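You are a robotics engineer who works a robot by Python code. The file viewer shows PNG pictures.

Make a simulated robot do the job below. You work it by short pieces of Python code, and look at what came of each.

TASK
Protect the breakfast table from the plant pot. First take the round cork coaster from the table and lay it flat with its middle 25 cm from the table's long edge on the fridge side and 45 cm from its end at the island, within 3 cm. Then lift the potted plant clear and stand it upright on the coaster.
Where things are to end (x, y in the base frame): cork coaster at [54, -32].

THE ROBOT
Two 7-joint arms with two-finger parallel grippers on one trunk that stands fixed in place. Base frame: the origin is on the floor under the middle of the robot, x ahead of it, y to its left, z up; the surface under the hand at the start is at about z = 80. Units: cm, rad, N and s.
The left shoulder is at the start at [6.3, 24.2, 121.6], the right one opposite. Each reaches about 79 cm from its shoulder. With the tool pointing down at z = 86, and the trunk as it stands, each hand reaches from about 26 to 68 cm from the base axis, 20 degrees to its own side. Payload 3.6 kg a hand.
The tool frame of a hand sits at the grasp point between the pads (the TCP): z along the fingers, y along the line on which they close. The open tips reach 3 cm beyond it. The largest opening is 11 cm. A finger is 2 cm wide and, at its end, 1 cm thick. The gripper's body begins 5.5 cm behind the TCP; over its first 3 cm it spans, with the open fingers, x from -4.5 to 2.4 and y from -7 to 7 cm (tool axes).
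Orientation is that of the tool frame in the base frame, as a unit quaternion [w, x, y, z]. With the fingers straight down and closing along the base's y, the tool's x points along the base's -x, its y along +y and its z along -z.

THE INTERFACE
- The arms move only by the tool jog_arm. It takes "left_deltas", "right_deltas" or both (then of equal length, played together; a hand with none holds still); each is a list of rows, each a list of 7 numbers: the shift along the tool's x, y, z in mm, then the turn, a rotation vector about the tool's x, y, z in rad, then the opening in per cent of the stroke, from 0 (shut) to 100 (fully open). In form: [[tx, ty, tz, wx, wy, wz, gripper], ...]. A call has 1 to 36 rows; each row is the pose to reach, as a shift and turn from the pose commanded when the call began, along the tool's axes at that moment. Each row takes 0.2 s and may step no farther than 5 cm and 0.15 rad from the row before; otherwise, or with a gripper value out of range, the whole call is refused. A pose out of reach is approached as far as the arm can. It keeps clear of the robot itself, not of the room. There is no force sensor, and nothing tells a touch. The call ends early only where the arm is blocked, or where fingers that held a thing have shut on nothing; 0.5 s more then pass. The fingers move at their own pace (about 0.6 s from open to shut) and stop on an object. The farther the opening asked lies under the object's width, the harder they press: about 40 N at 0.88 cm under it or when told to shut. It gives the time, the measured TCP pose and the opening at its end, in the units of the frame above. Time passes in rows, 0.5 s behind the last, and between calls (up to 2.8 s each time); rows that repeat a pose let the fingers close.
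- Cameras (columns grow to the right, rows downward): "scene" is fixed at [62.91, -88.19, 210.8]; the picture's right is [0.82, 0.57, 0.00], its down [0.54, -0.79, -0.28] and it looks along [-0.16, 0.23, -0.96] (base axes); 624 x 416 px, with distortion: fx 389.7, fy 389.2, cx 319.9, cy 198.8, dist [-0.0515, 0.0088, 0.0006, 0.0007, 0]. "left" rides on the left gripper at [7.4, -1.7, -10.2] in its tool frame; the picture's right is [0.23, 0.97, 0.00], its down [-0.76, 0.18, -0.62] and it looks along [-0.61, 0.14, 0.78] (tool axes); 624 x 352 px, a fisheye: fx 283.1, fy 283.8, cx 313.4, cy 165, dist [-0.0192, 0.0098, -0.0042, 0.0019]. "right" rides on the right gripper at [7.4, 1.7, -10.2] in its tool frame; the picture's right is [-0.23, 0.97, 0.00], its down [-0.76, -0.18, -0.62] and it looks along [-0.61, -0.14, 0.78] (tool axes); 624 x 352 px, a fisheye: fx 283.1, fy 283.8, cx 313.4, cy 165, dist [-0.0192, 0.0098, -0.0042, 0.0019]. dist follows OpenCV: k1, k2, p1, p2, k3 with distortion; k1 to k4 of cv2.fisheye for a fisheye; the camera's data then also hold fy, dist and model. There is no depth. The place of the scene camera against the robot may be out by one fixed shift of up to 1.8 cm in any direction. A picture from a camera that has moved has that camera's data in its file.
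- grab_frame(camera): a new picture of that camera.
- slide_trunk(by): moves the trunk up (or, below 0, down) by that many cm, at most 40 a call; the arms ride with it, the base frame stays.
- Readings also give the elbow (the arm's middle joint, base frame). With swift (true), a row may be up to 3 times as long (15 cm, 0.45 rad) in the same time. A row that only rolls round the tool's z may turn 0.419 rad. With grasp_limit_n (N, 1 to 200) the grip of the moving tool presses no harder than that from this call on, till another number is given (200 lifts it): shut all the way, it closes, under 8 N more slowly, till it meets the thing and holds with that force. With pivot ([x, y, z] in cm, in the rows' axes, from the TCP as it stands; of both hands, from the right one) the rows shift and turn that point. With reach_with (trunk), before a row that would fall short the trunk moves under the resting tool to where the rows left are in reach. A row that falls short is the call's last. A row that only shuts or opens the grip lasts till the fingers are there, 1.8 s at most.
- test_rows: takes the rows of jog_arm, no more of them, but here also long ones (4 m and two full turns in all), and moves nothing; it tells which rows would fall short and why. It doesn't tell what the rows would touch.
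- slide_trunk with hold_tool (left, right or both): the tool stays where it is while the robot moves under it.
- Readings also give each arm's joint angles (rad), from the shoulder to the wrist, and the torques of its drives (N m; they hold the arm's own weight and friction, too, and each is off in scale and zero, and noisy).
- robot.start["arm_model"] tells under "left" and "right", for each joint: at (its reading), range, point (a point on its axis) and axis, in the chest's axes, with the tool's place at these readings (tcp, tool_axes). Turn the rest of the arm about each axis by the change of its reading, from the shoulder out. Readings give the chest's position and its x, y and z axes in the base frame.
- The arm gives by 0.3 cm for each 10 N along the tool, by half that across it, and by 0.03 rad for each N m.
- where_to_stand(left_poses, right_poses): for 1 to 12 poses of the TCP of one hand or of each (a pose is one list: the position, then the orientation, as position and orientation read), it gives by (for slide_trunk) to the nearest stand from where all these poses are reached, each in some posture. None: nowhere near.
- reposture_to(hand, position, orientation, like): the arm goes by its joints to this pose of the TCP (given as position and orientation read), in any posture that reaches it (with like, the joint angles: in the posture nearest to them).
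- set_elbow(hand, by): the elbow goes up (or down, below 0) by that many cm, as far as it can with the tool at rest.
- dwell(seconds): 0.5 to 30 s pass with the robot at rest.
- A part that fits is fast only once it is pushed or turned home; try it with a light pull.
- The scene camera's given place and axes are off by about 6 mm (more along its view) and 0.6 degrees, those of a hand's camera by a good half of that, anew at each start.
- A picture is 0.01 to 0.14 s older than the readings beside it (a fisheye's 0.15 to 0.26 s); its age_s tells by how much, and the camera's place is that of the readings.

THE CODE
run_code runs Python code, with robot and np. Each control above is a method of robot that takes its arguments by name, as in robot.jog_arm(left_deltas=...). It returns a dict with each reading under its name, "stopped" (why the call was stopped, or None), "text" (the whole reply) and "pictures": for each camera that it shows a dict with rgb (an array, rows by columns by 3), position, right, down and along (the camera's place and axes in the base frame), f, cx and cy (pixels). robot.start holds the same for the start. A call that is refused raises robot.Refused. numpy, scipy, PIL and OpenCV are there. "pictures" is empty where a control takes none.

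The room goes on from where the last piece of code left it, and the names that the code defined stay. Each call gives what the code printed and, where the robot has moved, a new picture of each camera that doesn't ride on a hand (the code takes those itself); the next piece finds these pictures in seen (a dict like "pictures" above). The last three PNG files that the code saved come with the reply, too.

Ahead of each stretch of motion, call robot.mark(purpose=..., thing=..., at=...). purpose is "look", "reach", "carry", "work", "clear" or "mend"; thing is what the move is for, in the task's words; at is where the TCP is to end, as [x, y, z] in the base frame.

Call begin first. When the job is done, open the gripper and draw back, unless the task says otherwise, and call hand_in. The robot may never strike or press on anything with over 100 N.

Request:
begin()

```text
The code runs in /workdir/runs/start0.
t: 0.0
left_position: [34.43, -4.36, 113.38]
left_orientation: [0.0, -0.001, 1.0, 0.0]
left_gripper_width: 10.98
left_joint angles: [2.135, 0.103, -1.642, 1.815, -1.682, 1.742, -2.005]
left_joint torques: [12.68, 2.54, 6.84, -2.94, -0.03, 0.0, -0.01]
left_elbow: [34.68, 24.39, 134.94]
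right_position: [35.03, -43.27, 114.76]
right_orientation: [0.0, 0.0, 1.0, -0.001]
right_gripper_width: 10.98
right_joint angles: [1.255, 1.473, -0.682, 2.035, 2.848, -2.648, 1.682]
right_joint torques: [7.18, 4.23, 5.64, -0.86, 0.02, 0.03, -0.08]
right_elbow: [11.68, -54.98, 121.5]
trunk travel left (down, up): [-33.1, 43.2]
chest position: [4.45, -0.03, 121.78]
chest axes: [[0.9926, 0.0, -0.1211], [0.0, 1.0, 0.0002], [0.1211, -0.0002, 0.9926]]
at 0 s; pictures: scene
```

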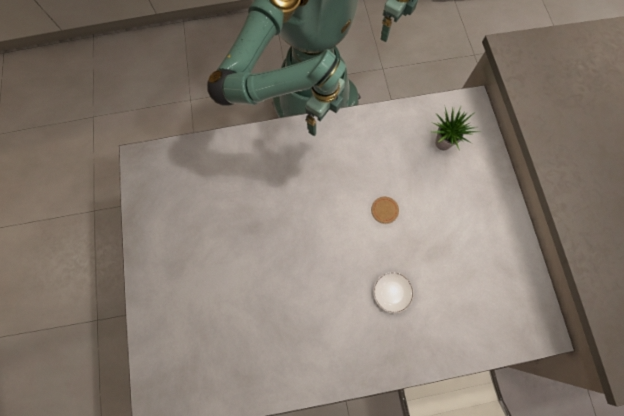

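```python
import cv2, json
from PIL import Image
print(robot.start.keys())
print(robot.start['text'])
print(robot.start['arm_model'])
pics={}
for c in ['scene','left','right']:
    r=robot.grab_frame(camera=c)
    p=r['pictures'][c]; pics[c]=p
    print(c,{k:v for k,v in p.items() if k!='rgb'})
    im=Image.fromarray(p['rgb']); im=im.resize((im.width*2,im.height*2),Image.LANCZOS); im.save(c+'.png')
```

```text
dict_keys(['stopped', 'text', 't', 'left_position', 'left_orientation', 'left_gripper_width', 'left_joint angles', 'left_joint torques', 'left_elbow', 'right_position', 'right_orientation', 'right_gripper_width', 'right_joint angles', 'right_joint torques', 'right_elbow', 'trunk travel left (down, up)', 'chest position', 'chest axes', 'pictures', 'arm_model'])
t: 0.0
left_position: [34.43, -4.36, 113.38]
left_orientation: [0.0, -0.001, 1.0, 0.0]
left_gripper_width: 10.98
left_joint angles: [2.135, 0.103, -1.642, 1.815, -1.682, 1.742, -2.005]
left_joint torques: [12.68, 2.54, 6.84, -2.94, -0.03, 0.0, -0.01]
left_elbow: [34.68, 24.39, 134.94]
right_position: [35.03, -43.27, 114.76]
right_orientation: [0.0, 0.0, 1.0, -0.001]
right_gripper_width: 10.98
right_joint angles: [1.255, 1.473, -0.682, 2.035, 2.848, -2.648, 1.682]
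right_joint torques: [7.18, 4.23, 5.64, -0.86, 0.02, 0.03, -0.08]
right_elbow: [11.68, -54.98, 121.5]
trunk travel left (down, up): [-33.1, 43.2]
chest position: [4.45, -0.03, 121.78]
chest axes: [[0.9926, 0.0, -0.1211], [0.0, 1.0, 0.0002], [0.1211, -0.0002, 0.9926]]
{'left': {'at': [2.13436, 0.1021, -1.64235, 1.81444, -1.68232, 1.74149, -2.00626], 'range': [[-1.15192, 2.96706], [-0.40143, 2.56563], [-2.56563, 2.56563], [0.03491, 2.51327], [-2.86234, 2.86234], [-2.86234, 2.86234], [-3.00197, 3.00197]], 'point': [[1.94, 17.4, 0.02], [1.95, 24.2, 0.02], [9.81, 25.15, 4.99], [28.54, 24.49, 16.59], [30.25, 14.98, 16.85], [28.63, -4.36, 14.23], [29.3, -4.36, 8.77]], 'axis': [[0.0, -1.0, 0.0002], [-0.5345, 0.0002, 0.8452], [-0.8408, -0.1021, -0.5317], [0.527, 0.0709, -0.8469], [0.0824, 0.9876, 0.1339], [0.7184, 0.3663, 0.5914], [-0.1209, -0.0002, 0.9927]], 'slides': [False, False, False, False, False, False, False], 'tcp': [30.93, -4.36, -4.63], 'tool_axes': [[-0.9927, -0.0015, -0.1209], [-0.0015, 1.0, 0.0], [0.1209, 0.0002, -0.9927]]}, 'right': {'at': [1.25489, 1.47376, -0.68242, 2.03453, 2.8489, -2.64854, 1.6818], 'range': [[-1.15192, 2.96706], [-0.40143, 2.56563], [-2.56563, 2.56563], [0.03491, 2.51327], [-2.86234, 2.86234], [-2.86234, 2.86234], [-3.00197, 3.00197]], 'point': [[1.94, -17.34, 0.03], [1.94, -24.14, 0.03], [2.81, -33.46, -0.25], [7.26, -55.02, 0.68], [15.12, -52.93, 5.91], [28.98, -43.14, 15.68], [29.65, -43.15, 10.22]], 'axis': [[0.0, -1.0, 0.0002], [-0.3102, -0.0002, -0.9507], [0.0921, -0.9953, -0.0298], [-0.5386, -0.075, 0.8392], [0.7079, 0.4999, 0.4989], [0.9148, 0.0967, -0.3923], [0.1213, -0.0019, -0.9926]], 'slides': [False, False, False, False, False, False, False], 'tcp': [31.28, -43.17, -3.18], 'tool_axes': [[-0.9926, -0.0021, -0.1213], [-0.0018, 1.0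, -0.0022], [0.1213, -0.0019, -0.9926]]}}
scene {'position': array([ 62.91, -88.19, 210.8 ]), 'right': array([0.8236, 0.5672, 0.    ]), 'down': array([ 0.5445, -0.7906, -0.2802]), 'along': array([-0.159 ,  0.2308, -0.9599]), 'f': 389.7, 'cx': 319.9, 'cy': 198.8, 'fy': 389.2, 'dist': array([-0.0515,  0.0088,  0.0006,  0.0007,  0.    ]), 'model': 'radial', 'age_s': 0.088}
left {'position': array([ 27.22,  -6.24, 123.58]), 'right': array([-2.281e-01,  9.736e-01,  5.000e-04]), 'down': array([0.7616, 0.178 , 0.6232]), 'along': array([ 0.6067,  0.1425, -0.7821]), 'f': 283.1, 'cx': 313.4, 'cy': 165.0, 'fy': 283.8, 'dist': array([-0.0192,  0.0098, -0.0042,  0.0019]), 'model': 'fisheye', 'age_s': 0.233}
right {'position': array([ 27.69, -41.34, 125.14]), 'right': array([ 2.247e-01,  9.744e-01, -3.000e-04]), 'down': array([ 0.7627, -0.1757,  0.6224]), 'along': array([ 0.6064, -0.1401, -0.7827]), 'f': 283.1, 'cx': 313.4, 'cy': 165.0, 'fy': 283.8, 'dist': array([-0.0192,  0.0098, -0.0042,  0.0019]), 'model': 'fisheye', 'age_s': 0.195}
at 0 s; pictures: scene.png, left.png, right.png
```

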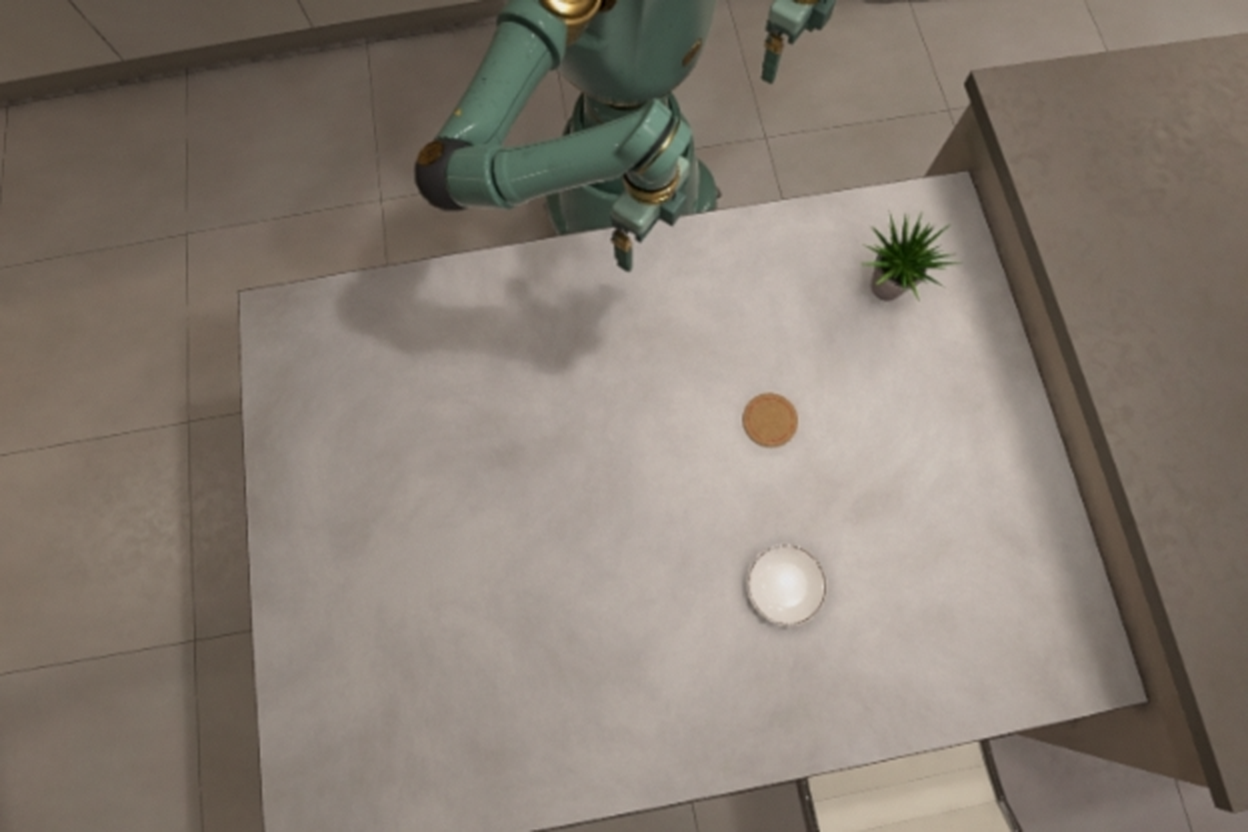

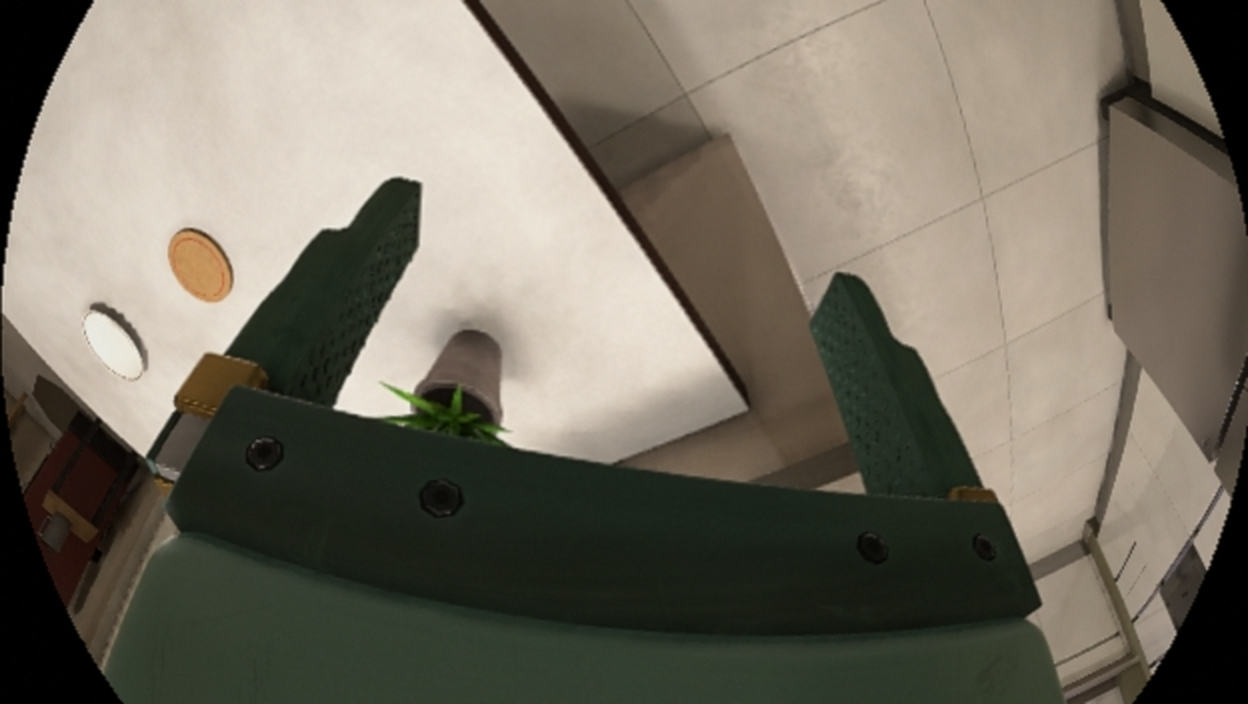

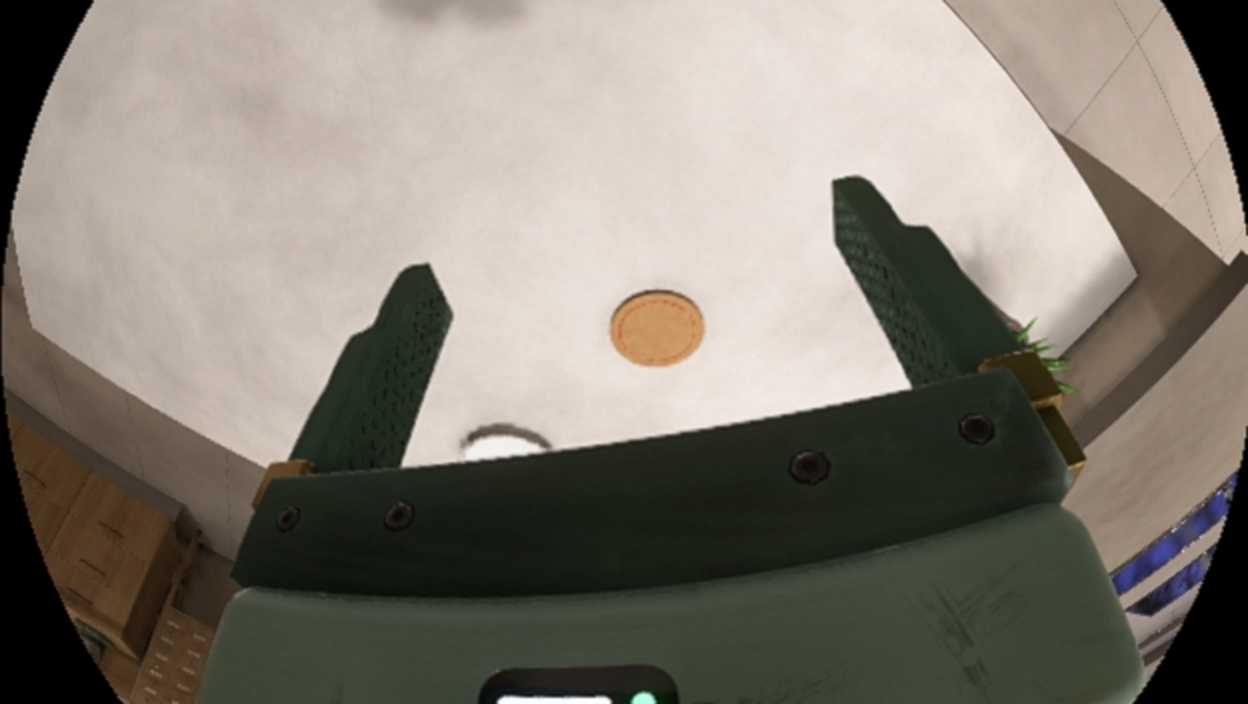

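```python
from scipy.spatial.transform import Rotation as Rot
def ray(p,uv):
    K=np.array([[p['f'],0,p['cx']],[0,p['fy'],p['cy']],[0,0,1.]])
    uv=np.array(uv,float).reshape(-1,1,2)
    if p['model']=='fisheye':
        xy=(uv.reshape(-1,2)-[p['cx'],p['cy']])/[p['f'],p['fy']]
        td=np.linalg.norm(xy,axis=1); th=td.copy(); k=p['dist']
        for _ in range(30): th=td/(1+k[0]*th**2+k[1]*th**4+k[2]*th**6+k[3]*th**8)
        d=np.c_[xy/np.maximum(td,1e-9)[:,None]*np.sin(th)[:,None],np.cos(th)]
    else:
        xy=cv2.undistortPoints(uv,K,np.array(p['dist'])).reshape(-1,2)
        d=np.c_[xy,np.ones(len(xy))]
    d=d@np.array([p['right'],p['down'],p['along']])
    return d/np.linalg.norm(d,axis=1)[:,None]
def onz(p,uv,z):
    d=ray(p,uv); o=np.array(p['position'])
    return o+d*((z-o[2])/d[:,2])[:,None]
def proj(p,X):
    X=np.array(X,float).reshape(-1,3)-p['position']
    c=X@np.array([p['right'],p['down'],p['along']]).T
    k=p['dist']
    if p['model']=='fisheye':
        r=np.linalg.norm(c[:,:2],axis=1); th=np.arctan2(r,c[:,2])
        td=th*(1+k[0]*th**2+k[1]*th**4+k[2]*th**6+k[3]*th**8)
        xy=c[:,:2]/np.maximum(r,1e-9)[:,None]*td[:,None]
    else:
        x=c[:,0]/c[:,2];y=c[:,1]/c[:,2];r2=x*x+y*y
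        s=1+k[0]*r2+k[1]*r2**2+k[4]*r2**3
        xy=np.c_[x*s+2*k[2]*x*y+k[3]*(r2+2*x*x),y*s+k[2]*(r2+2*y*y)+2*k[3]*x*y]
    return xy*[p['f'],p['fy']]+[p['cx'],p['cy']]
def tri(obs):
    A=np.zeros((3,3));b=np.zeros(3);L=[]
    for p,uv in obs:
        d=ray(p,uv)[0];o=np.array(p['position']);M=np.eye(3)-np.outer(d,d);A+=M;b+=M@o;L.append((M,o))
    X=np.linalg.solve(A,b)
    return X,[np.linalg.norm(M@(X-o)) for M,o in L]
def crop(p,box,s,name):
    im=Image.fromarray(p['rgb']).crop(box); im=im.resize((im.width*s,im.height*s),Image.BICUBIC); im.save(name)
def cork(p):
    hsv=cv2.cvtColor(p['rgb'],cv2.COLOR_RGB2HSV)
    m=((hsv[...,0]>6)&(hsv[...,0]<20)&(hsv[...,1]>85)&(hsv[...,2]>120)).astype(np.uint8)
    n,l,st,ce=cv2.connectedComponentsWithStats(m)
    return [(ce[i],st[i]) for i in range(1,n) if st[i,4]>150]
np.set_printoptions(precision=2,suppress=True)
for c in pics: print(c,cork(pics[c]))
S,Lp,Rp=pics['scene'],pics['left'],pics['right']
print(onz(S,[(119.5,145),(484.5,85.5),(573,350.5),(131,415),(384.7,209.5),(444,143),(393,293)],80))
print('corner',tri([(S,(484.5,85.5)),(Lp,(373.5,204.5)),(Rp,(568,137))]))
crop(S,(410,90,500,170),10,'a.png');crop(Lp,(170,140,280,240),8,'b.png');crop(Rp,(290,130,370,200),10,'c.png')
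```

```text
scene [(array([384.72, 209.59]), array([372, 197,  27,  26, 559], dtype=int32))]
left [(array([ 99.51, 132.87]), array([ 84, 115,  32,  36, 806], dtype=int32))]
right [(array([328.2 , 164.14]), array([ 305,  146,   47,   37, 1362], dtype=int32))]
[[ -31.69  -81.71   80.  ]
 [  67.77   17.19   80.  ]
 [ 137.09  -52.47   80.  ]
 [  32.66 -146.93   80.  ]
 [  61.97  -47.17   80.  ]
 [  66.64  -13.29   80.  ]
 [  79.25  -69.68   80.  ]]
corner (array([67.81, 16.75, 80.94]), [np.float64(0.2560507815698838), np.float64(0.34134683813290034), np.float64(0.0978702785315118)])
at 0 s; pictures: a.png, b.png, c.png
```

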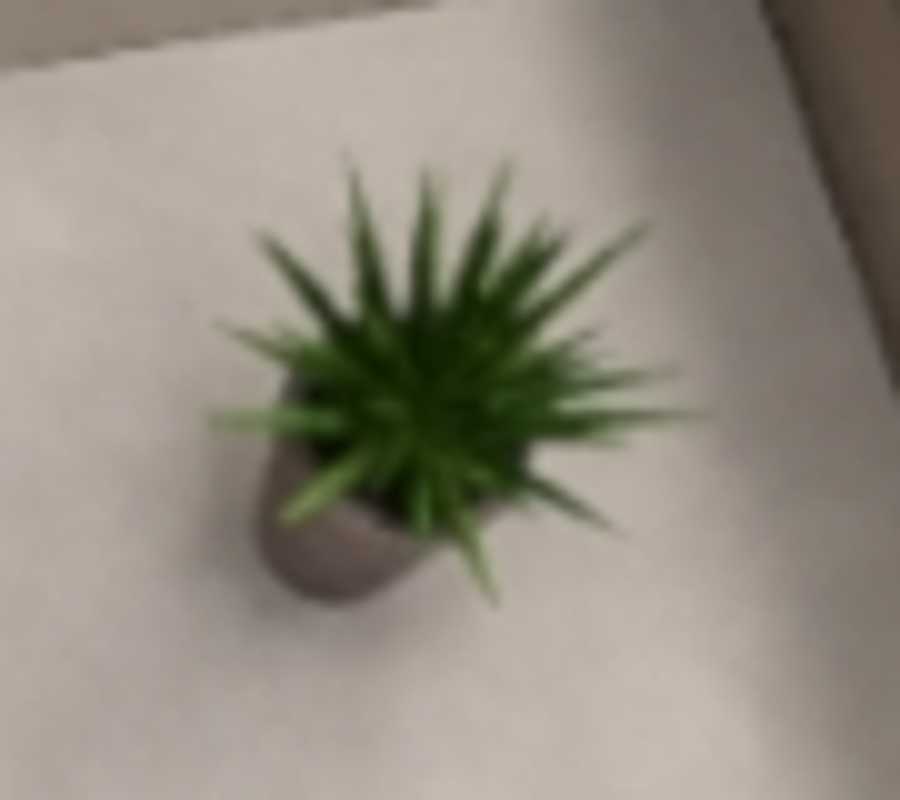

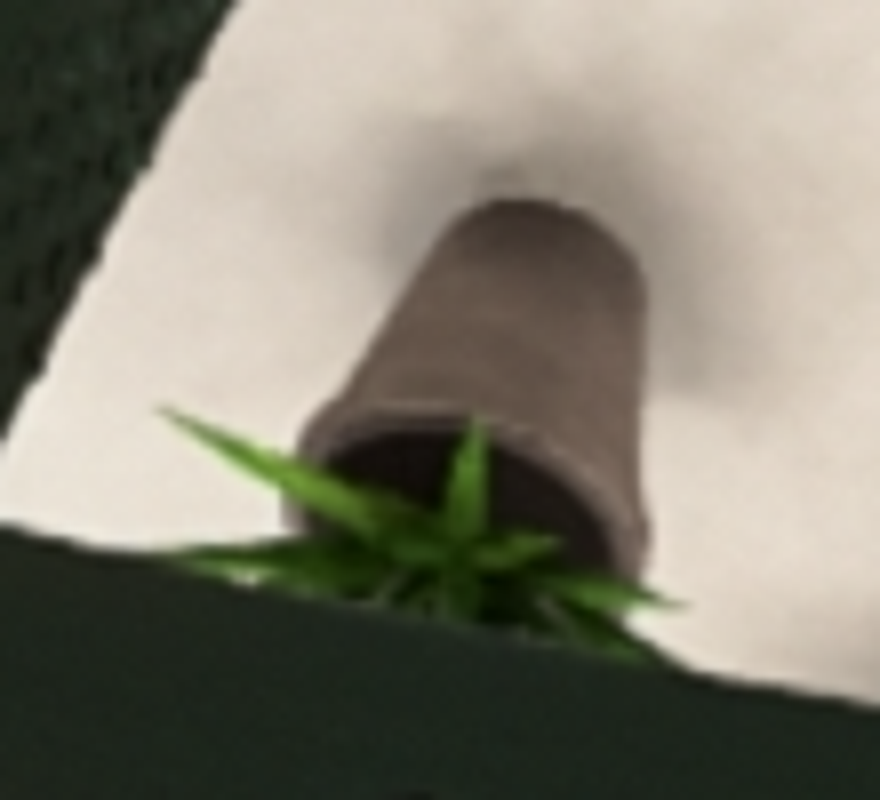

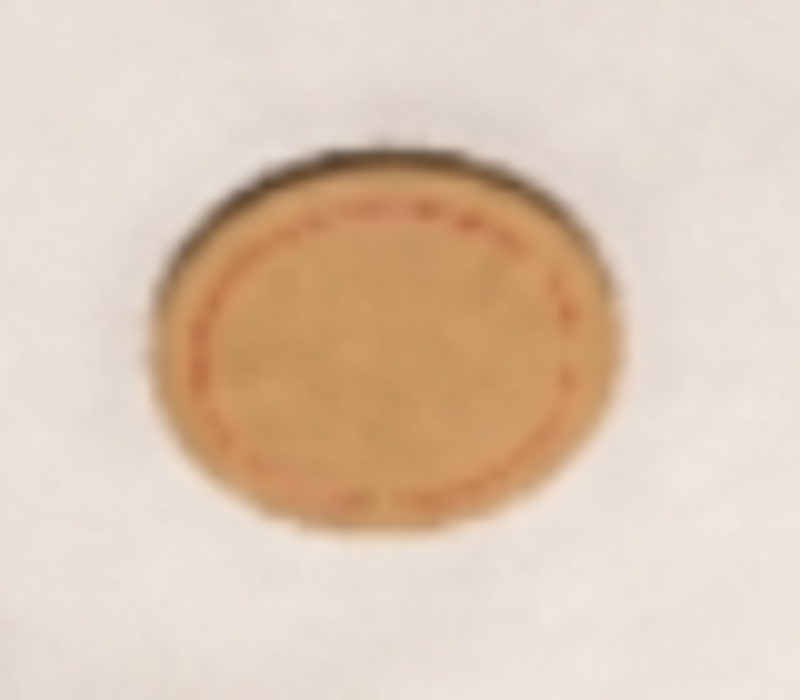

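```python
print(tri([(S,(384.72,209.59)),(Lp,(99.51,132.87)),(Rp,(328.2,164.14))]))
print(tri([(Lp,(99.51,132.87)),(Rp,(328.2,164.14))]))
print(tri([(S,(384.72,209.59)),(Rp,(328.2,164.14))]))
print(tri([(Lp,(373.5,204.5)),(Rp,(568,137))]))
from scipy.optimize import least_squares
from scipy.ndimage import map_coordinates
def circ(P):
    A=np.c_[2*P[:,0],2*P[:,1],np.ones(len(P))];s=np.linalg.lstsq(A,(P[:,:2]**2).sum(1),rcond=None)[0]
    r=np.sqrt(s[2]+s[0]**2+s[1]**2);return s[:2],r,np.std(np.linalg.norm(P[:,:2]-s[:2],axis=1))
def corkedge(p,c,rmax=40):
    im=p['rgb'].astype(float); f=im[...,0]-im[...,2]
    pts=[]
    for a in np.linspace(0,2*np.pi,72,endpoint=False):
        r=np.arange(0,rmax,0.1); u=c[0]+r*np.cos(a); v=c[1]+r*np.sin(a)
        g=map_coordinates(f,[v,u],order=1); th=(np.median(g[:50])+18)/2
        i=np.argmax(g<th); pts.append((u[i],v[i]))
    return np.array(pts)
for p,c in [(S,(384.72,209.59)),(Lp,(99.51,132.87)),(Rp,(328.2,164.14))]:
    e=corkedge(p,c)
    for z in (80,80.6,81.2,82): print(z,circ(onz(p,e,z)))
# table
A=onz(S,[(119.5,145),(484.5,85.5),(573,350.5)],80.3)
u=(A[0]-A[1]);u/=np.linalg.norm(u);v=A[2]-A[1];v/=np.linalg.norm(v)
print(u,v,u@v,A[1]+45*u+25*v)
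```

```text
(array([ 62.41, -46.76,  80.48]), [np.float64(0.6868890881811583), np.float64(0.22328280644591544), np.float64(0.4784318114146913)])
(array([ 62.38, -46.34,  80.85]), [np.float64(0.05906601100504808), np.float64(0.059066011005015656)])
(array([ 62.26, -46.84,  80.6 ]), [np.float64(0.5777495727912993), np.float64(0.5777495727913182)])
(array([68.19, 17.17, 80.65]), [np.float64(0.17873872726654108), np.float64(0.1787387272665403)])
80 (array([ 62.  , -47.11]), np.float64(4.763211350367447), np.float64(0.024403907183708048))
80.6 (array([ 62. , -47.3]), np.float64(4.741361757017853), np.float64(0.02429196265534207))
81.2 (array([ 62.  , -47.49]), np.float64(4.719512163666758), np.float64(0.02418001812697608))
82 (array([ 62.01, -47.74]), np.float64(4.690379372533952), np.float64(0.024030758755822095))
80 (array([ 63.19, -47.31]), np.float64(4.901218357029352), np.float64(0.049190772119525196))
80.6 (array([ 62.7 , -46.75]), np.float64(4.833739444358488), np.float64(0.04851352422434861))
81.2 (array([ 62.2 , -46.18]), np.float64(4.766260531686881), np.float64(0.047836276329172006))
82 (array([ 61.54, -45.43]), np.float64(4.676288648124969), np.float64(0.04693327913560112))
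80 (array([ 63.42, -46.49]), np.float64(4.847056128160366), np.float64(0.02719538256725883))
80.6 (array([ 62.95, -46.42]), np.float64(4.782629152598016), np.float64(0.026833902072346497))
81.2 (array([ 62.47, -46.35]), np.float64(4.718202177034458), np.float64(0.026472421577433743))
82 (array([ 61.84, -46.26]), np.float64(4.63229954295197), np.float64(0.02599044758421676))
[-0.71 -0.71  0.  ] [ 0.71 -0.71  0.  ] -0.00031189744558398285 [ 53.48 -32.5   80.3 ]
at 0 s; pictures: none, as the robot has not moved
```

```python
def c2p(pts,box,s): return np.array(pts,float)/s+np.array(box[:2])-0.5
# left: pot base arc, rim outer arc
baseL=c2p([(455,225),(480,206),(520,198),(560,205),(600,225),(630,255),(645,285)],(170,140),8)
rimL=c2p([(283,500),(295,460),(320,428),(360,410),(420,405),(520,425),(580,460),(620,500),(640,550)],(170,140),8)
baseS=c2p([(260,530),(268,565),(295,592),(335,604),(370,592)],(410,90),10)
for z in (80,80.3,80.6):
    print(z,circ(onz(Lp,baseL,z)),circ(onz(S,baseS,z)))
for z in (88,89,90,91,92,93): print(z,circ(onz(Lp,rimL,z)))
def overlay(p,box,s,rings,name,pts=None):
    im=np.array(Image.fromarray(p['rgb']).crop(box).resize(((box[2]-box[0])*s,(box[3]-box[1])*s),Image.BICUBIC))
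    for (x,y,z,r) in rings:
        a=np.linspace(0,2*np.pi,90); P=np.c_[x+r*np.cos(a),y+r*np.sin(a),np.full(90,z)]
        uv=(proj(p,P)+0.5-np.array(box[:2]))*s
        cv2.polylines(im,[np.round(uv).astype(np.int32)],True,(0,0,255),1,cv2.LINE_AA)
    if pts is not None:
        for q in (proj(p,pts)+0.5-np.array(box[:2]))*s: cv2.circle(im,(int(q[0]),int(q[1])),3,(255,0,0),-1)
    Image.fromarray(im).save(name)
# coaster thickness from right cam
for v in (148,168): print(onz(Rp,c2p([(390,v)],(290,130),10),80.85),ray(Rp,c2p([(390,v)],(290,130),10)))
crop(Rp,(470,130,560,220),10,'c.png')
```

```text
80 (array([ 67.23, -13.18]), np.float64(2.8038901656986), np.float64(0.03148336154694537)) (array([ 66.21, -13.88]), np.float64(2.472807958127056), np.float64(0.018645492430575082))
80.3 (array([ 66.95, -13.13]), np.float64(2.7845884894773163), np.float64(0.031266633495909885)) (array([ 66.2 , -14.05]), np.float64(2.467136380241204), np.float64(0.01860272753967773))
80.6 (array([ 66.68, -13.08]), np.float64(2.765286813256033), np.float64(0.031049905444875056)) (array([ 66.2 , -14.22]), np.float64(2.4614648023546257), np.float64(0.018559962648790247))
88 (array([ 68.51, -13.49]), np.float64(4.462253069372322), np.float64(0.028675455270595642))
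89 (array([ 67.35, -13.28]), np.float64(4.3368384243637434), np.float64(0.027869512176992173))
90 (array([ 66.18, -13.08]), np.float64(4.211423779356503), np.float64(0.027063569083381613))
91 (array([ 65.02, -12.87]), np.float64(4.086009134348703), np.float64(0.026257625989772552))
92 (array([ 63.86, -12.67]), np.float64(3.960594489341585), np.float64(0.025451682896162578))
93 (array([ 62.7 , -12.47]), np.float64(3.8351798443323157), np.float64(0.024645739802557663))
[[ 57.78 -45.36  80.85]] [[ 0.56 -0.07 -0.82]]
[[ 58.23 -45.45  80.85]] [[ 0.57 -0.08 -0.82]]
at 0 s; pictures: c.png
```

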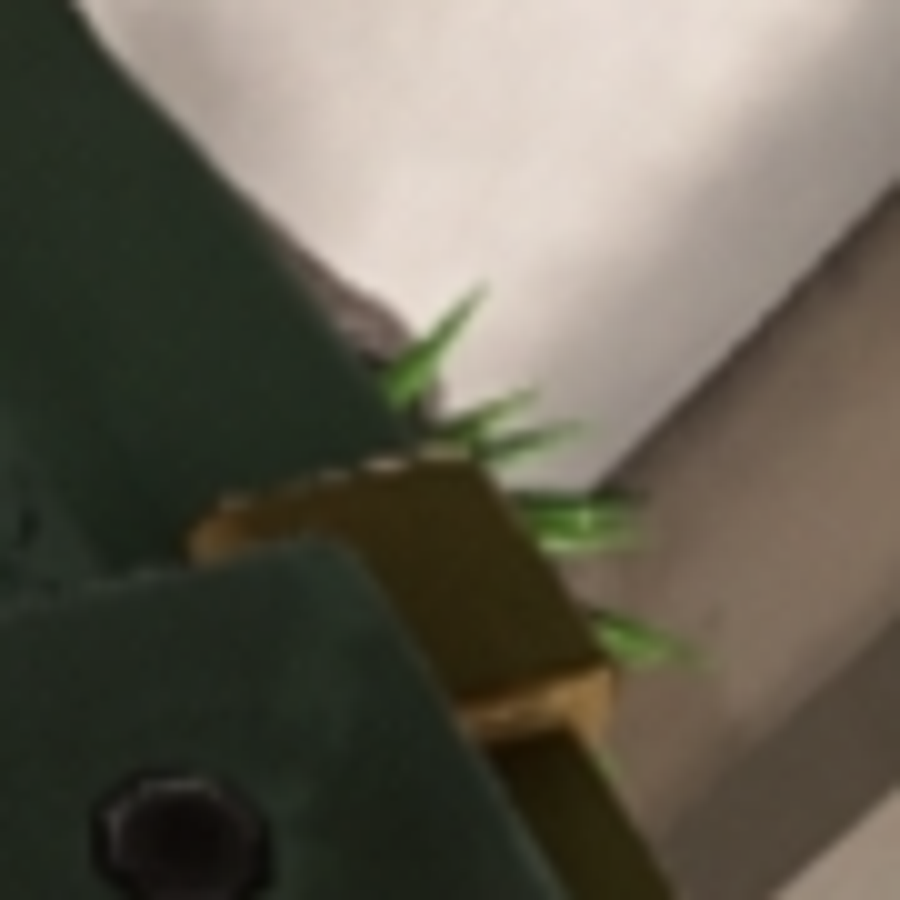

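```python
tS=c2p([(210,420),(215,322),(257,232),(348,160),(428,170),(510,160),(550,222),(652,222),(680,372),(710,415),(625,535),(497,603),(425,535),(283,520),(275,322)],(410,90),10)
tL=c2p([(160,408),(150,553),(478,420),(560,542),(690,605),(670,660)],(170,140),8)
tR=c2p([(487,287),(538,392),(585,428),(650,497),(645,545),(710,663)],(470,130),10)
S2=dict(S);S2['position']=S['position']+np.array([0.6,0.9,0])
for nm,P,T in (('L',Lp,tL),('R',Rp,tR)):
  for i,t in enumerate(T):
    for j,s in enumerate(tS):
        X,e=tri([(S2,s),(P,t)])
        if e[0]<0.35 and 88<X[2]<110: print(nm,i,j,X,round(e[0],2),'r',round(np.hypot(X[0]-66.9,X[1]+13.1),1))
# finger shape in tool frame
def Rq(q): return Rot.from_quat([q[1],q[2],q[3],q[0]]).as_matrix()
def qR(R):
    q=Rot.from_matrix(R).as_quat(); return [float(q[3]),float(q[0]),float(q[1]),float(q[2])]
Rr=Rq(robot.start['right_orientation']);pr=np.array(robot.start['right_position'])
def ony(uv,y):
    d=ray(Rp,uv)@Rr;o=(Rp['position']-pr)@Rr
    return o+d*((y-o[1])/d[:,1])[:,None]
print(ony(np.array([(428,264),(453,315),(402,466),(355,470),(385,360)])/2,-5.5))
print(ony(np.array([(833,181),(835,245),(912,388),(945,380)])/2,5.5))
down=[0,0,1,0]
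for P in ([62.6,-46.4,83.3],[62.6,-46.4,90],[54,-32,83.3]):
    print(P,robot.where_to_stand(right_poses=[P+down])['text'])
crop(Rp,(110,110,260,260),6,'a.png');crop(Rp,(400,70,560,240),6,'b.png');crop(S,(270,0,430,150),6,'c.png')
```

```text
L 0 0 [ 60.96 -18.86  92.86] 0.21 r 8.3
L 1 1 [ 59.7  -17.82  97.22] 0.25 r 8.6
L 2 2 [ 58.86 -12.03  93.35] 0.11 r 8.1
L 2 14 [ 61.17 -12.74  90.82] 0.23 r 5.7
L 4 4 [62.44 -7.3  94.09] 0.29 r 7.3
L 5 4 [62.59 -7.73 95.2 ] 0.02 r 6.9
R 0 2 [ 58.94 -11.95  93.25] 0.08 r 8.0
R 3 3 [ 60.26 -10.7   97.71] 0.02 r 7.1
R 3 4 [62.63 -8.32 95.75] 0.16 r 6.4
R 3 6 [66.94 -4.66 92.01] 0.21 r 8.4
R 3 7 [70.08 -1.28 89.48] 0.18 r 12.2
R 4 3 [ 60.3  -11.4   98.67] 0.06 r 6.8
R 4 4 [62.65 -9.09 96.8 ] 0.2 r 5.8
R 4 6 [66.91 -5.56 93.22] 0.16 r 7.5
R 4 7 [70.02 -2.29 90.82] 0.24 r 11.3
R 5 5 [64.63 -7.89 98.21] 0.04 r 5.7
[[ 0.65 -5.5   2.98]
 [-1.26 -5.5   3.  ]
 [-1.35 -5.5  -2.74]
 [ 0.07 -5.5  -3.99]
 [ 0.52 -5.5  -1.05]]
[[ 1.49  5.5   1.33]
 [-0.3   5.5   1.37]
 [-0.31  5.5  -3.72]
 [ 0.95  5.5  -4.81]]
[62.6, -46.4, 83.3] by: -30.0
[62.6, -46.4, 90] by: -30.0
[54, -32, 83.3] by: -10.0
at 0 s; pictures: scene, a.png, b.png, c.png
```

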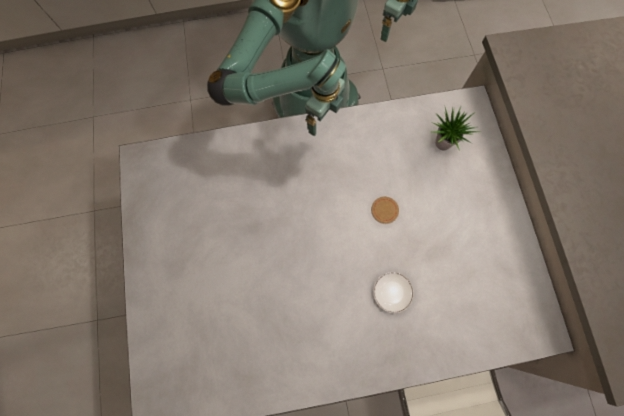

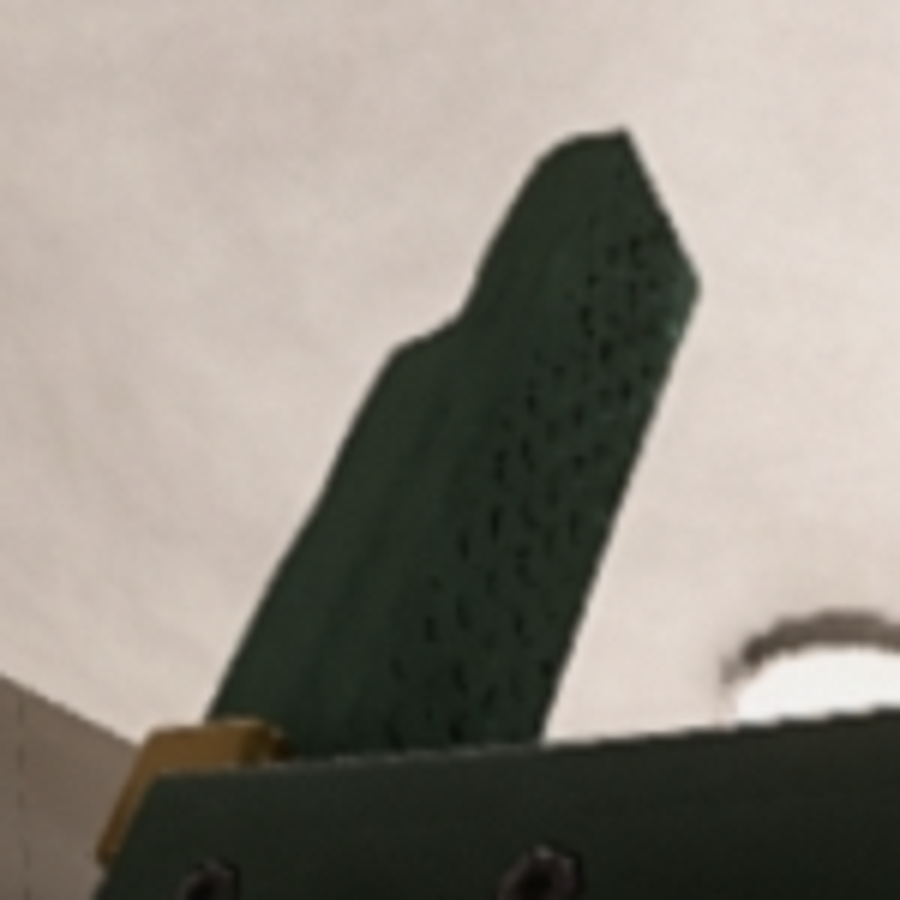

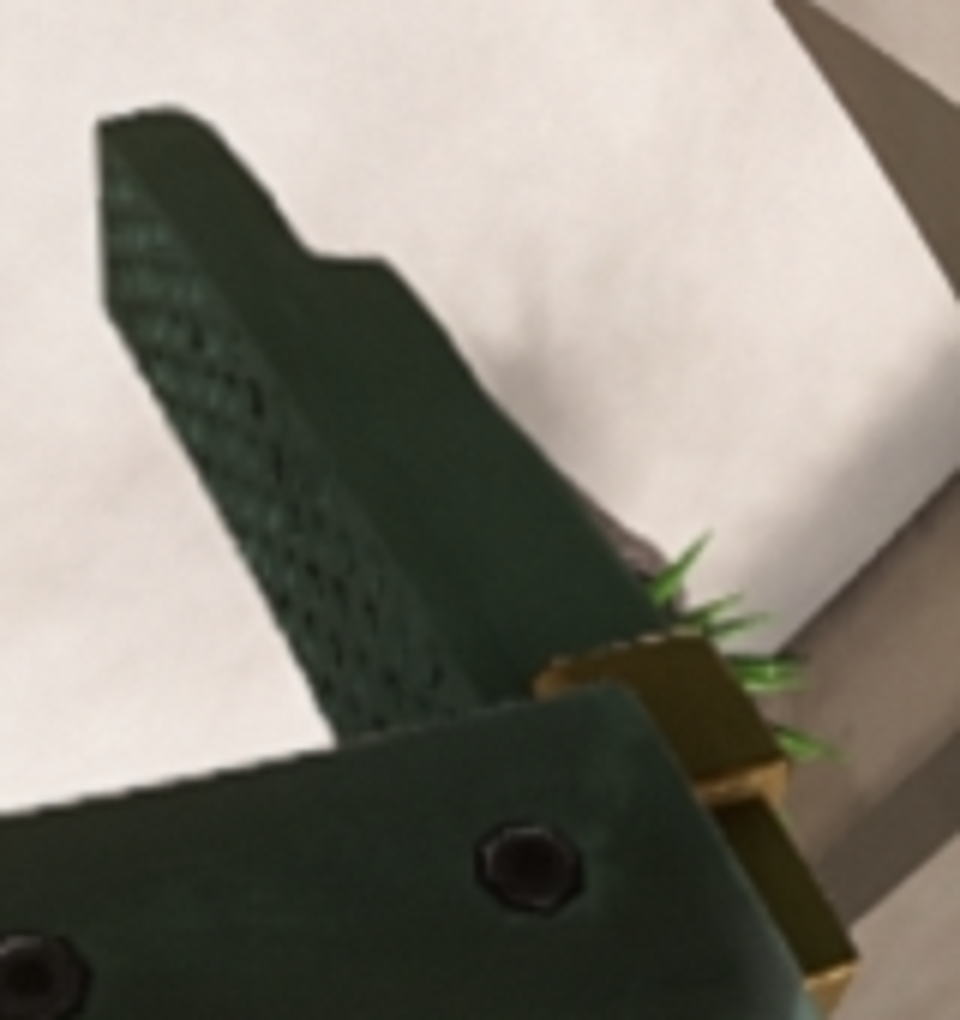

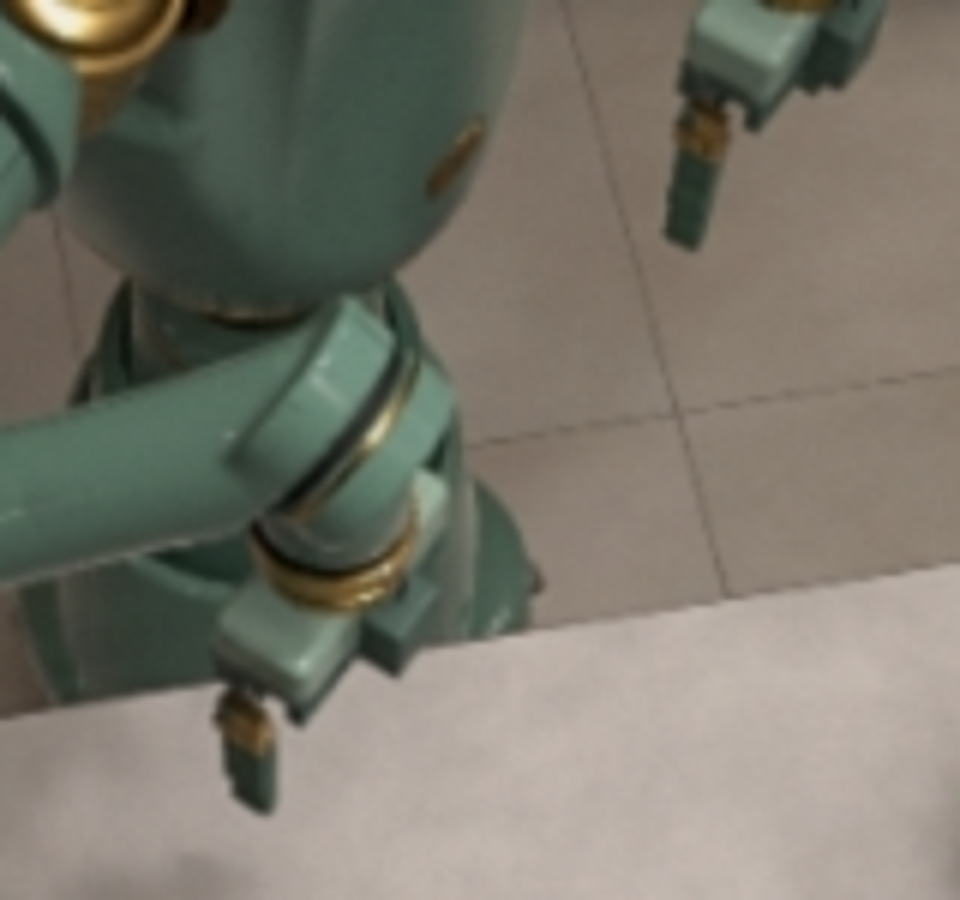

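```python
AM=robot.start['arm_model']
def fk(h,q,st):
    m=AM[h];R=np.eye(3);t=np.zeros(3);pts=[]
    for i in range(7):
        a=np.array(m['axis'][i]);a=a/np.linalg.norm(a);p=np.array(m['point'][i])
        pts.append(R@p+t)
        Ri=Rot.from_rotvec(a*(q[i]-m['at'][i])).as_matrix();ti=p-Ri@p
        t=R@ti+t;R=R@Ri
    C=np.array(st['chest axes']).T;c=np.array(st['chest position'])
    return C@(R@np.array(m['tcp'])+t)+c, C@R@np.array(m['tool_axes']).T, np.array(pts)@C.T+c
st0=robot.start
for h in ('left','right'):
    print(fk(h,st0[h+'_joint angles'],st0))
def ori(yaw,tilt,camtop=False):
    # tilt: degrees of the fingers from straight down toward heading yaw
    R0=np.diag([-1.,1,-1])
    if camtop: R0=R0@Rot.from_euler('z',180,degrees=True).as_matrix()
    return Rot.from_euler('z',yaw,degrees=True).as_matrix()@Rot.from_euler('y',-tilt,degrees=True).as_matrix()@R0
def row(p0,R0,p,R,g):
    return [float(x) for x in np.r_[R0.T@(np.array(p)-p0)*10,Rot.from_matrix(R0.T@R).as_rotvec(),g]]
pl=np.array(st0['left_position']);Rl=Rq(st0['left_orientation'])
for tilt in (0,5,10,15,20):
    R=ori(-21,tilt);p=np.array([62.6,-46.4,80.4])-3*R[:,2]
    print(tilt,robot.test_rows(right_deltas=[row(pr,Rr,p+[0,0,6],R,100),row(pr,Rr,p,R,100)])['text'], robot.where_to_stand(right_poses=[list(p)+qR(R),list(p+[0,0,6])+qR(R)])['text'])
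print('island',onz(S,[(486,35),(484,40)],92),onz(S,[(486,35)],100),tri([(S,(486,35)),(Rp,(621,126))]))
crop(Lp,(80,70,240,240),6,'a.png');crop(Lp,(370,110,520,260),6,'b.png')
```

```text
(array([ 34.59,  -4.36, 113.47]), array([[-1., -0., -0.],
       [-0.,  1.,  0.],
       [ 0.,  0., -1.]]), array([[  6.38,  17.37, 121.57],
       [  6.39,  24.17, 121.57],
       [ 14.79,  25.13, 125.56],
       [ 34.78,  24.48, 134.81],
       [ 36.51,  14.98, 134.87],
       [ 34.59,  -4.37, 132.47],
       [ 34.59,  -4.36, 126.97]]))
(array([ 35.13, -43.17, 114.83]), array([[-1., -0.,  0.],
       [-0.,  1., -0.],
       [-0., -0., -1.]]), array([[  6.38, -17.37, 121.57],
       [  6.38, -24.17, 121.57],
       [  7.22, -33.49, 121.18],
       [ 11.76, -55.05, 121.56],
       [ 20.19, -52.95, 125.8 ],
       [ 35.12, -43.15, 133.83],
       [ 35.12, -43.16, 128.33]]))
0 right hand would fall short: row 1, 2 (row 1: the arm is stretched; short by 1.9 cm and 0.017 rad; the last pose is in reach with the trunk moved by -15.0 cm; with reach_with the robot looks for a place from which the rows are in reach) by: -30.0
5 right hand would fall short: row 2 (row 2: the arm is stretched; short by 4.7 cm and 0.0 rad; the last pose is in reach with the trunk moved by -15.0 cm; with reach_with the robot looks for a place from which the rows are in reach) by: -30.0
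10 every row is in reach by: -30.0
15 every row is in reach by: -20.0
20 every row is in reach by: -20.0
island [[57.92 27.21 92.  ]
 [58.33 24.77 92.  ]] [[ 58.26  19.44 100.  ]] (array([58.53, 26.6 , 91.43]), [np.float64(1.0370506724325947), np.float64(1.0370506724325772)])
at 0 s; pictures: scene, a.png, b.png
```

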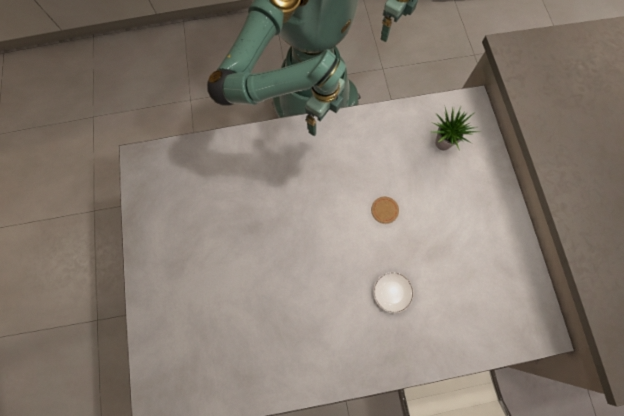

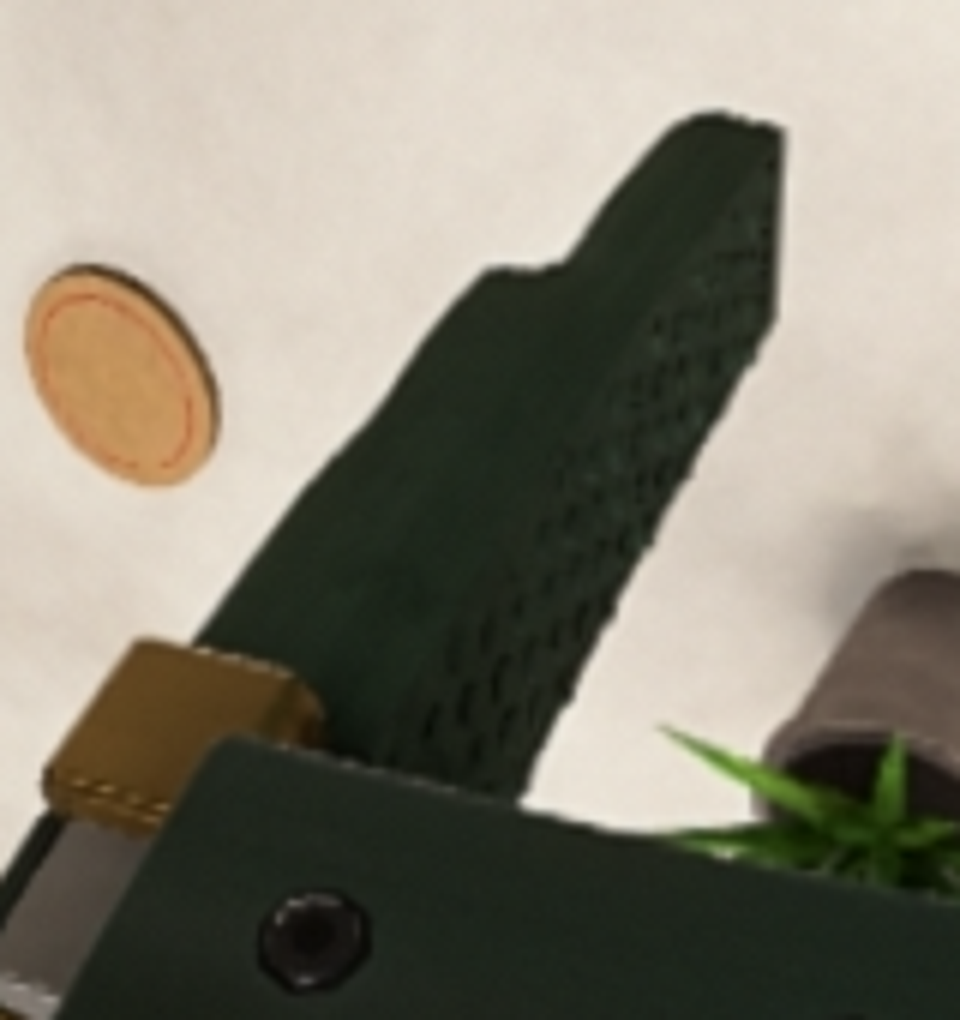

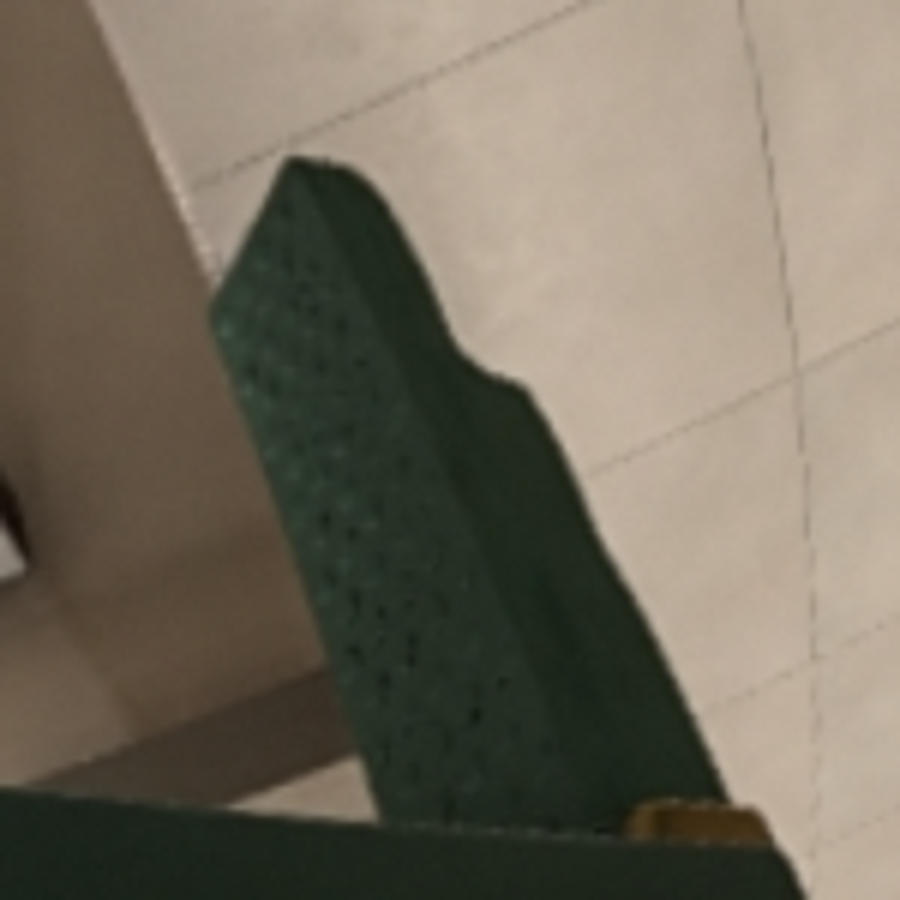

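```python
fing={'right':(np.r_[c2p([(626,126),(702,287),(540,745)],(110,110),6),c2p([(96,119),(103,308),(338,745)],(400,70),6)],Rp,pr,Rr),
      'left':(np.r_[c2p([(787,127),(777,320),(517,803)],(80,70),6),c2p([(292,153),(208,315),(383,820)],(370,110),6)],Lp,pl,Rl)}
def camtool(p,pp,RR):
    q=dict(p);q['position']=(p['position']-pp)@RR
    for k in ('right','down','along'): q[k]=p[k]@RR
    return q
def adj(c,x):
    q=dict(c);q['position']=c['position']+x[:3];D=Rot.from_rotvec(x[3:6]).as_matrix()
    for k in ('right','down','along'): q[k]=D@c[k]
    return q
def fres(c,uv,tz=3.0,w=1.0):
    r=[]
    for j,y in enumerate((-5.49,5.49)):
        P=proj(c,[(w,y,tz),(-w,y,tz)]);r+=list((P-uv[3*j:3*j+2]).ravel())
        Z=np.linspace(-5,0,200);Q=proj(c,np.c_[np.full(200,-w),np.full(200,y),Z]);i=np.argmin(np.linalg.norm(Q-uv[3*j+2],axis=1));i=min(i,198)
        t=Q[i+1]-Q[i];t/=np.linalg.norm(t);e=uv[3*j+2]-Q[i];r.append(t[0]*e[1]-t[1]*e[0])
    return np.array(r)
CT={};CX={}
for h,(uv,p,pp,RR) in fing.items():
    c=camtool(p,pp,RR);CT[h]=c
    print(h,c['position'],fres(c,uv))
    s=least_squares(lambda x:np.r_[fres(adj(c,x),uv)/0.5,x[:3]/0.3,x[3:6]/0.005],np.zeros(6))
    print(s.x[:3],np.degrees(s.x[3:]),fres(adj(c,s.x),uv));CX[h]=s.x
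    s=least_squares(lambda x:np.r_[fres(adj(c,x),uv,3+x[6],1+x[7])/0.5,x[:3]/0.3,x[3:6]/0.005,x[6]/1,x[7]/.2],np.zeros(8))
    print(s.x[:3],np.degrees(s.x[3:6]),s.x[6:],fres(adj(c,s.x),uv,3+s.x[6],1+s.x[7]))
for h,p0,R0,yaws in (('left',pl,Rl,(-30,-45)),('right',pr,Rr,(0,15,30))):
  for yaw in yaws:
    R=ori(yaw,75,True)
    ps=[np.array([66.9,-13.1,86.5])-11*R[:,2],np.array([66.9,-13.1,86.5])-1*R[:,2],np.array([60,-22,92])-1*R[:,2],np.array([54,-32,87.1])-1*R[:,2]]
    for sg in (1,-1):
        Rm=ori(yaw/2,37)@Rot.from_euler('z',sg*90,degrees=True).as_matrix()
        rows=[row(p0,R0,(p0+ps[0])/2,Rm,100)]+[row(p0,R0,p,R,100) for p in ps]
        print(h,yaw,sg,robot.test_rows(**{h+'_deltas':rows})['text'])
    print(robot.where_to_stand(**{h+'_poses':[list(p)+qR(R) for p in ps]})['text'])
```

```text
right [  7.34   1.91 -10.38] [-1.96 -3.72 -1.47 -3.17  3.48 -8.61 -3.34 -7.76 -2.4   7.42]
[-0.08 -0.29  0.52] [ 0.04  0.14 -0.03] [-0.45 -0.81  0.43  0.54 -0.38 -0.22 -0.9   0.05  0.88  0.22]
[-0.04 -0.28  0.05] [ 0.07 -0.04  0.01] [-0.5  -0.05] [-0.11  0.06  0.15 -0.07  0.04 -0.15 -0.    0.04  0.08 -0.07]
left [  7.21  -1.87 -10.2 ] [ 6.88 -5.99  6.59 -5.22 -5.15 -2.84 -8.96 -2.21 -8.22 -2.23]
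[-0.08  0.17  0.83] [ 0.38  0.16 -0.28] [-0.05 -1.02  0.02  1.07 -0.41  0.14 -1.02 -0.32  0.58  0.23]
[-0.03  0.15  0.07] [ 0.35 -0.07 -0.33] [-0.79 -0.05] [-0.16 -0.04  0.01  0.19 -0.12 -0.22 -0.08  0.02 -0.07 -0.21]
left -30 1 left hand would fall short: row 5 (row 5: joint 2 at its end (1 is at the shoulder); short by 9.4 cm and 0.0 rad; no clear posture reaches the last pose from here; with reach_with the robot looks for a place from which the rows are in reach)
left -30 -1 left hand would fall short: row 2, 3, 4, 5 (row 2: joint 5 at its end (1 is at the shoulder); short by 10.7 cm and 1.03 rad; no clear posture reaches the last pose from here; with reach_with the robot looks for a place from which the rows are in reach)
by: None
left -45 1 left hand would fall short: row 3, 5 (row 3: the arm is stretched; short by 0.4 cm and 0.0 rad; the last pose is in reach with the trunk moved by -10.0 cm; with reach_with the robot looks for a place from which the rows are in reach)
left -45 -1 left hand would fall short: row 3, 5 (row 3: the arm is stretched; short by 0.4 cm and 0.0 rad; the last pose is in reach with the trunk moved by -10.0 cm; with reach_with the robot looks for a place from which the rows are in reach)
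by: -30.0
right 0 1 every row is in reach
right 0 -1 every row is in reach
by: 0.0
right 15 1 every row is in reach
right 15 -1 every row is in reach
by: -10.0
right 30 1 every row is in reach
right 30 -1 every row is in reach
by: -10.0
at 0 s; pictures: scene
```

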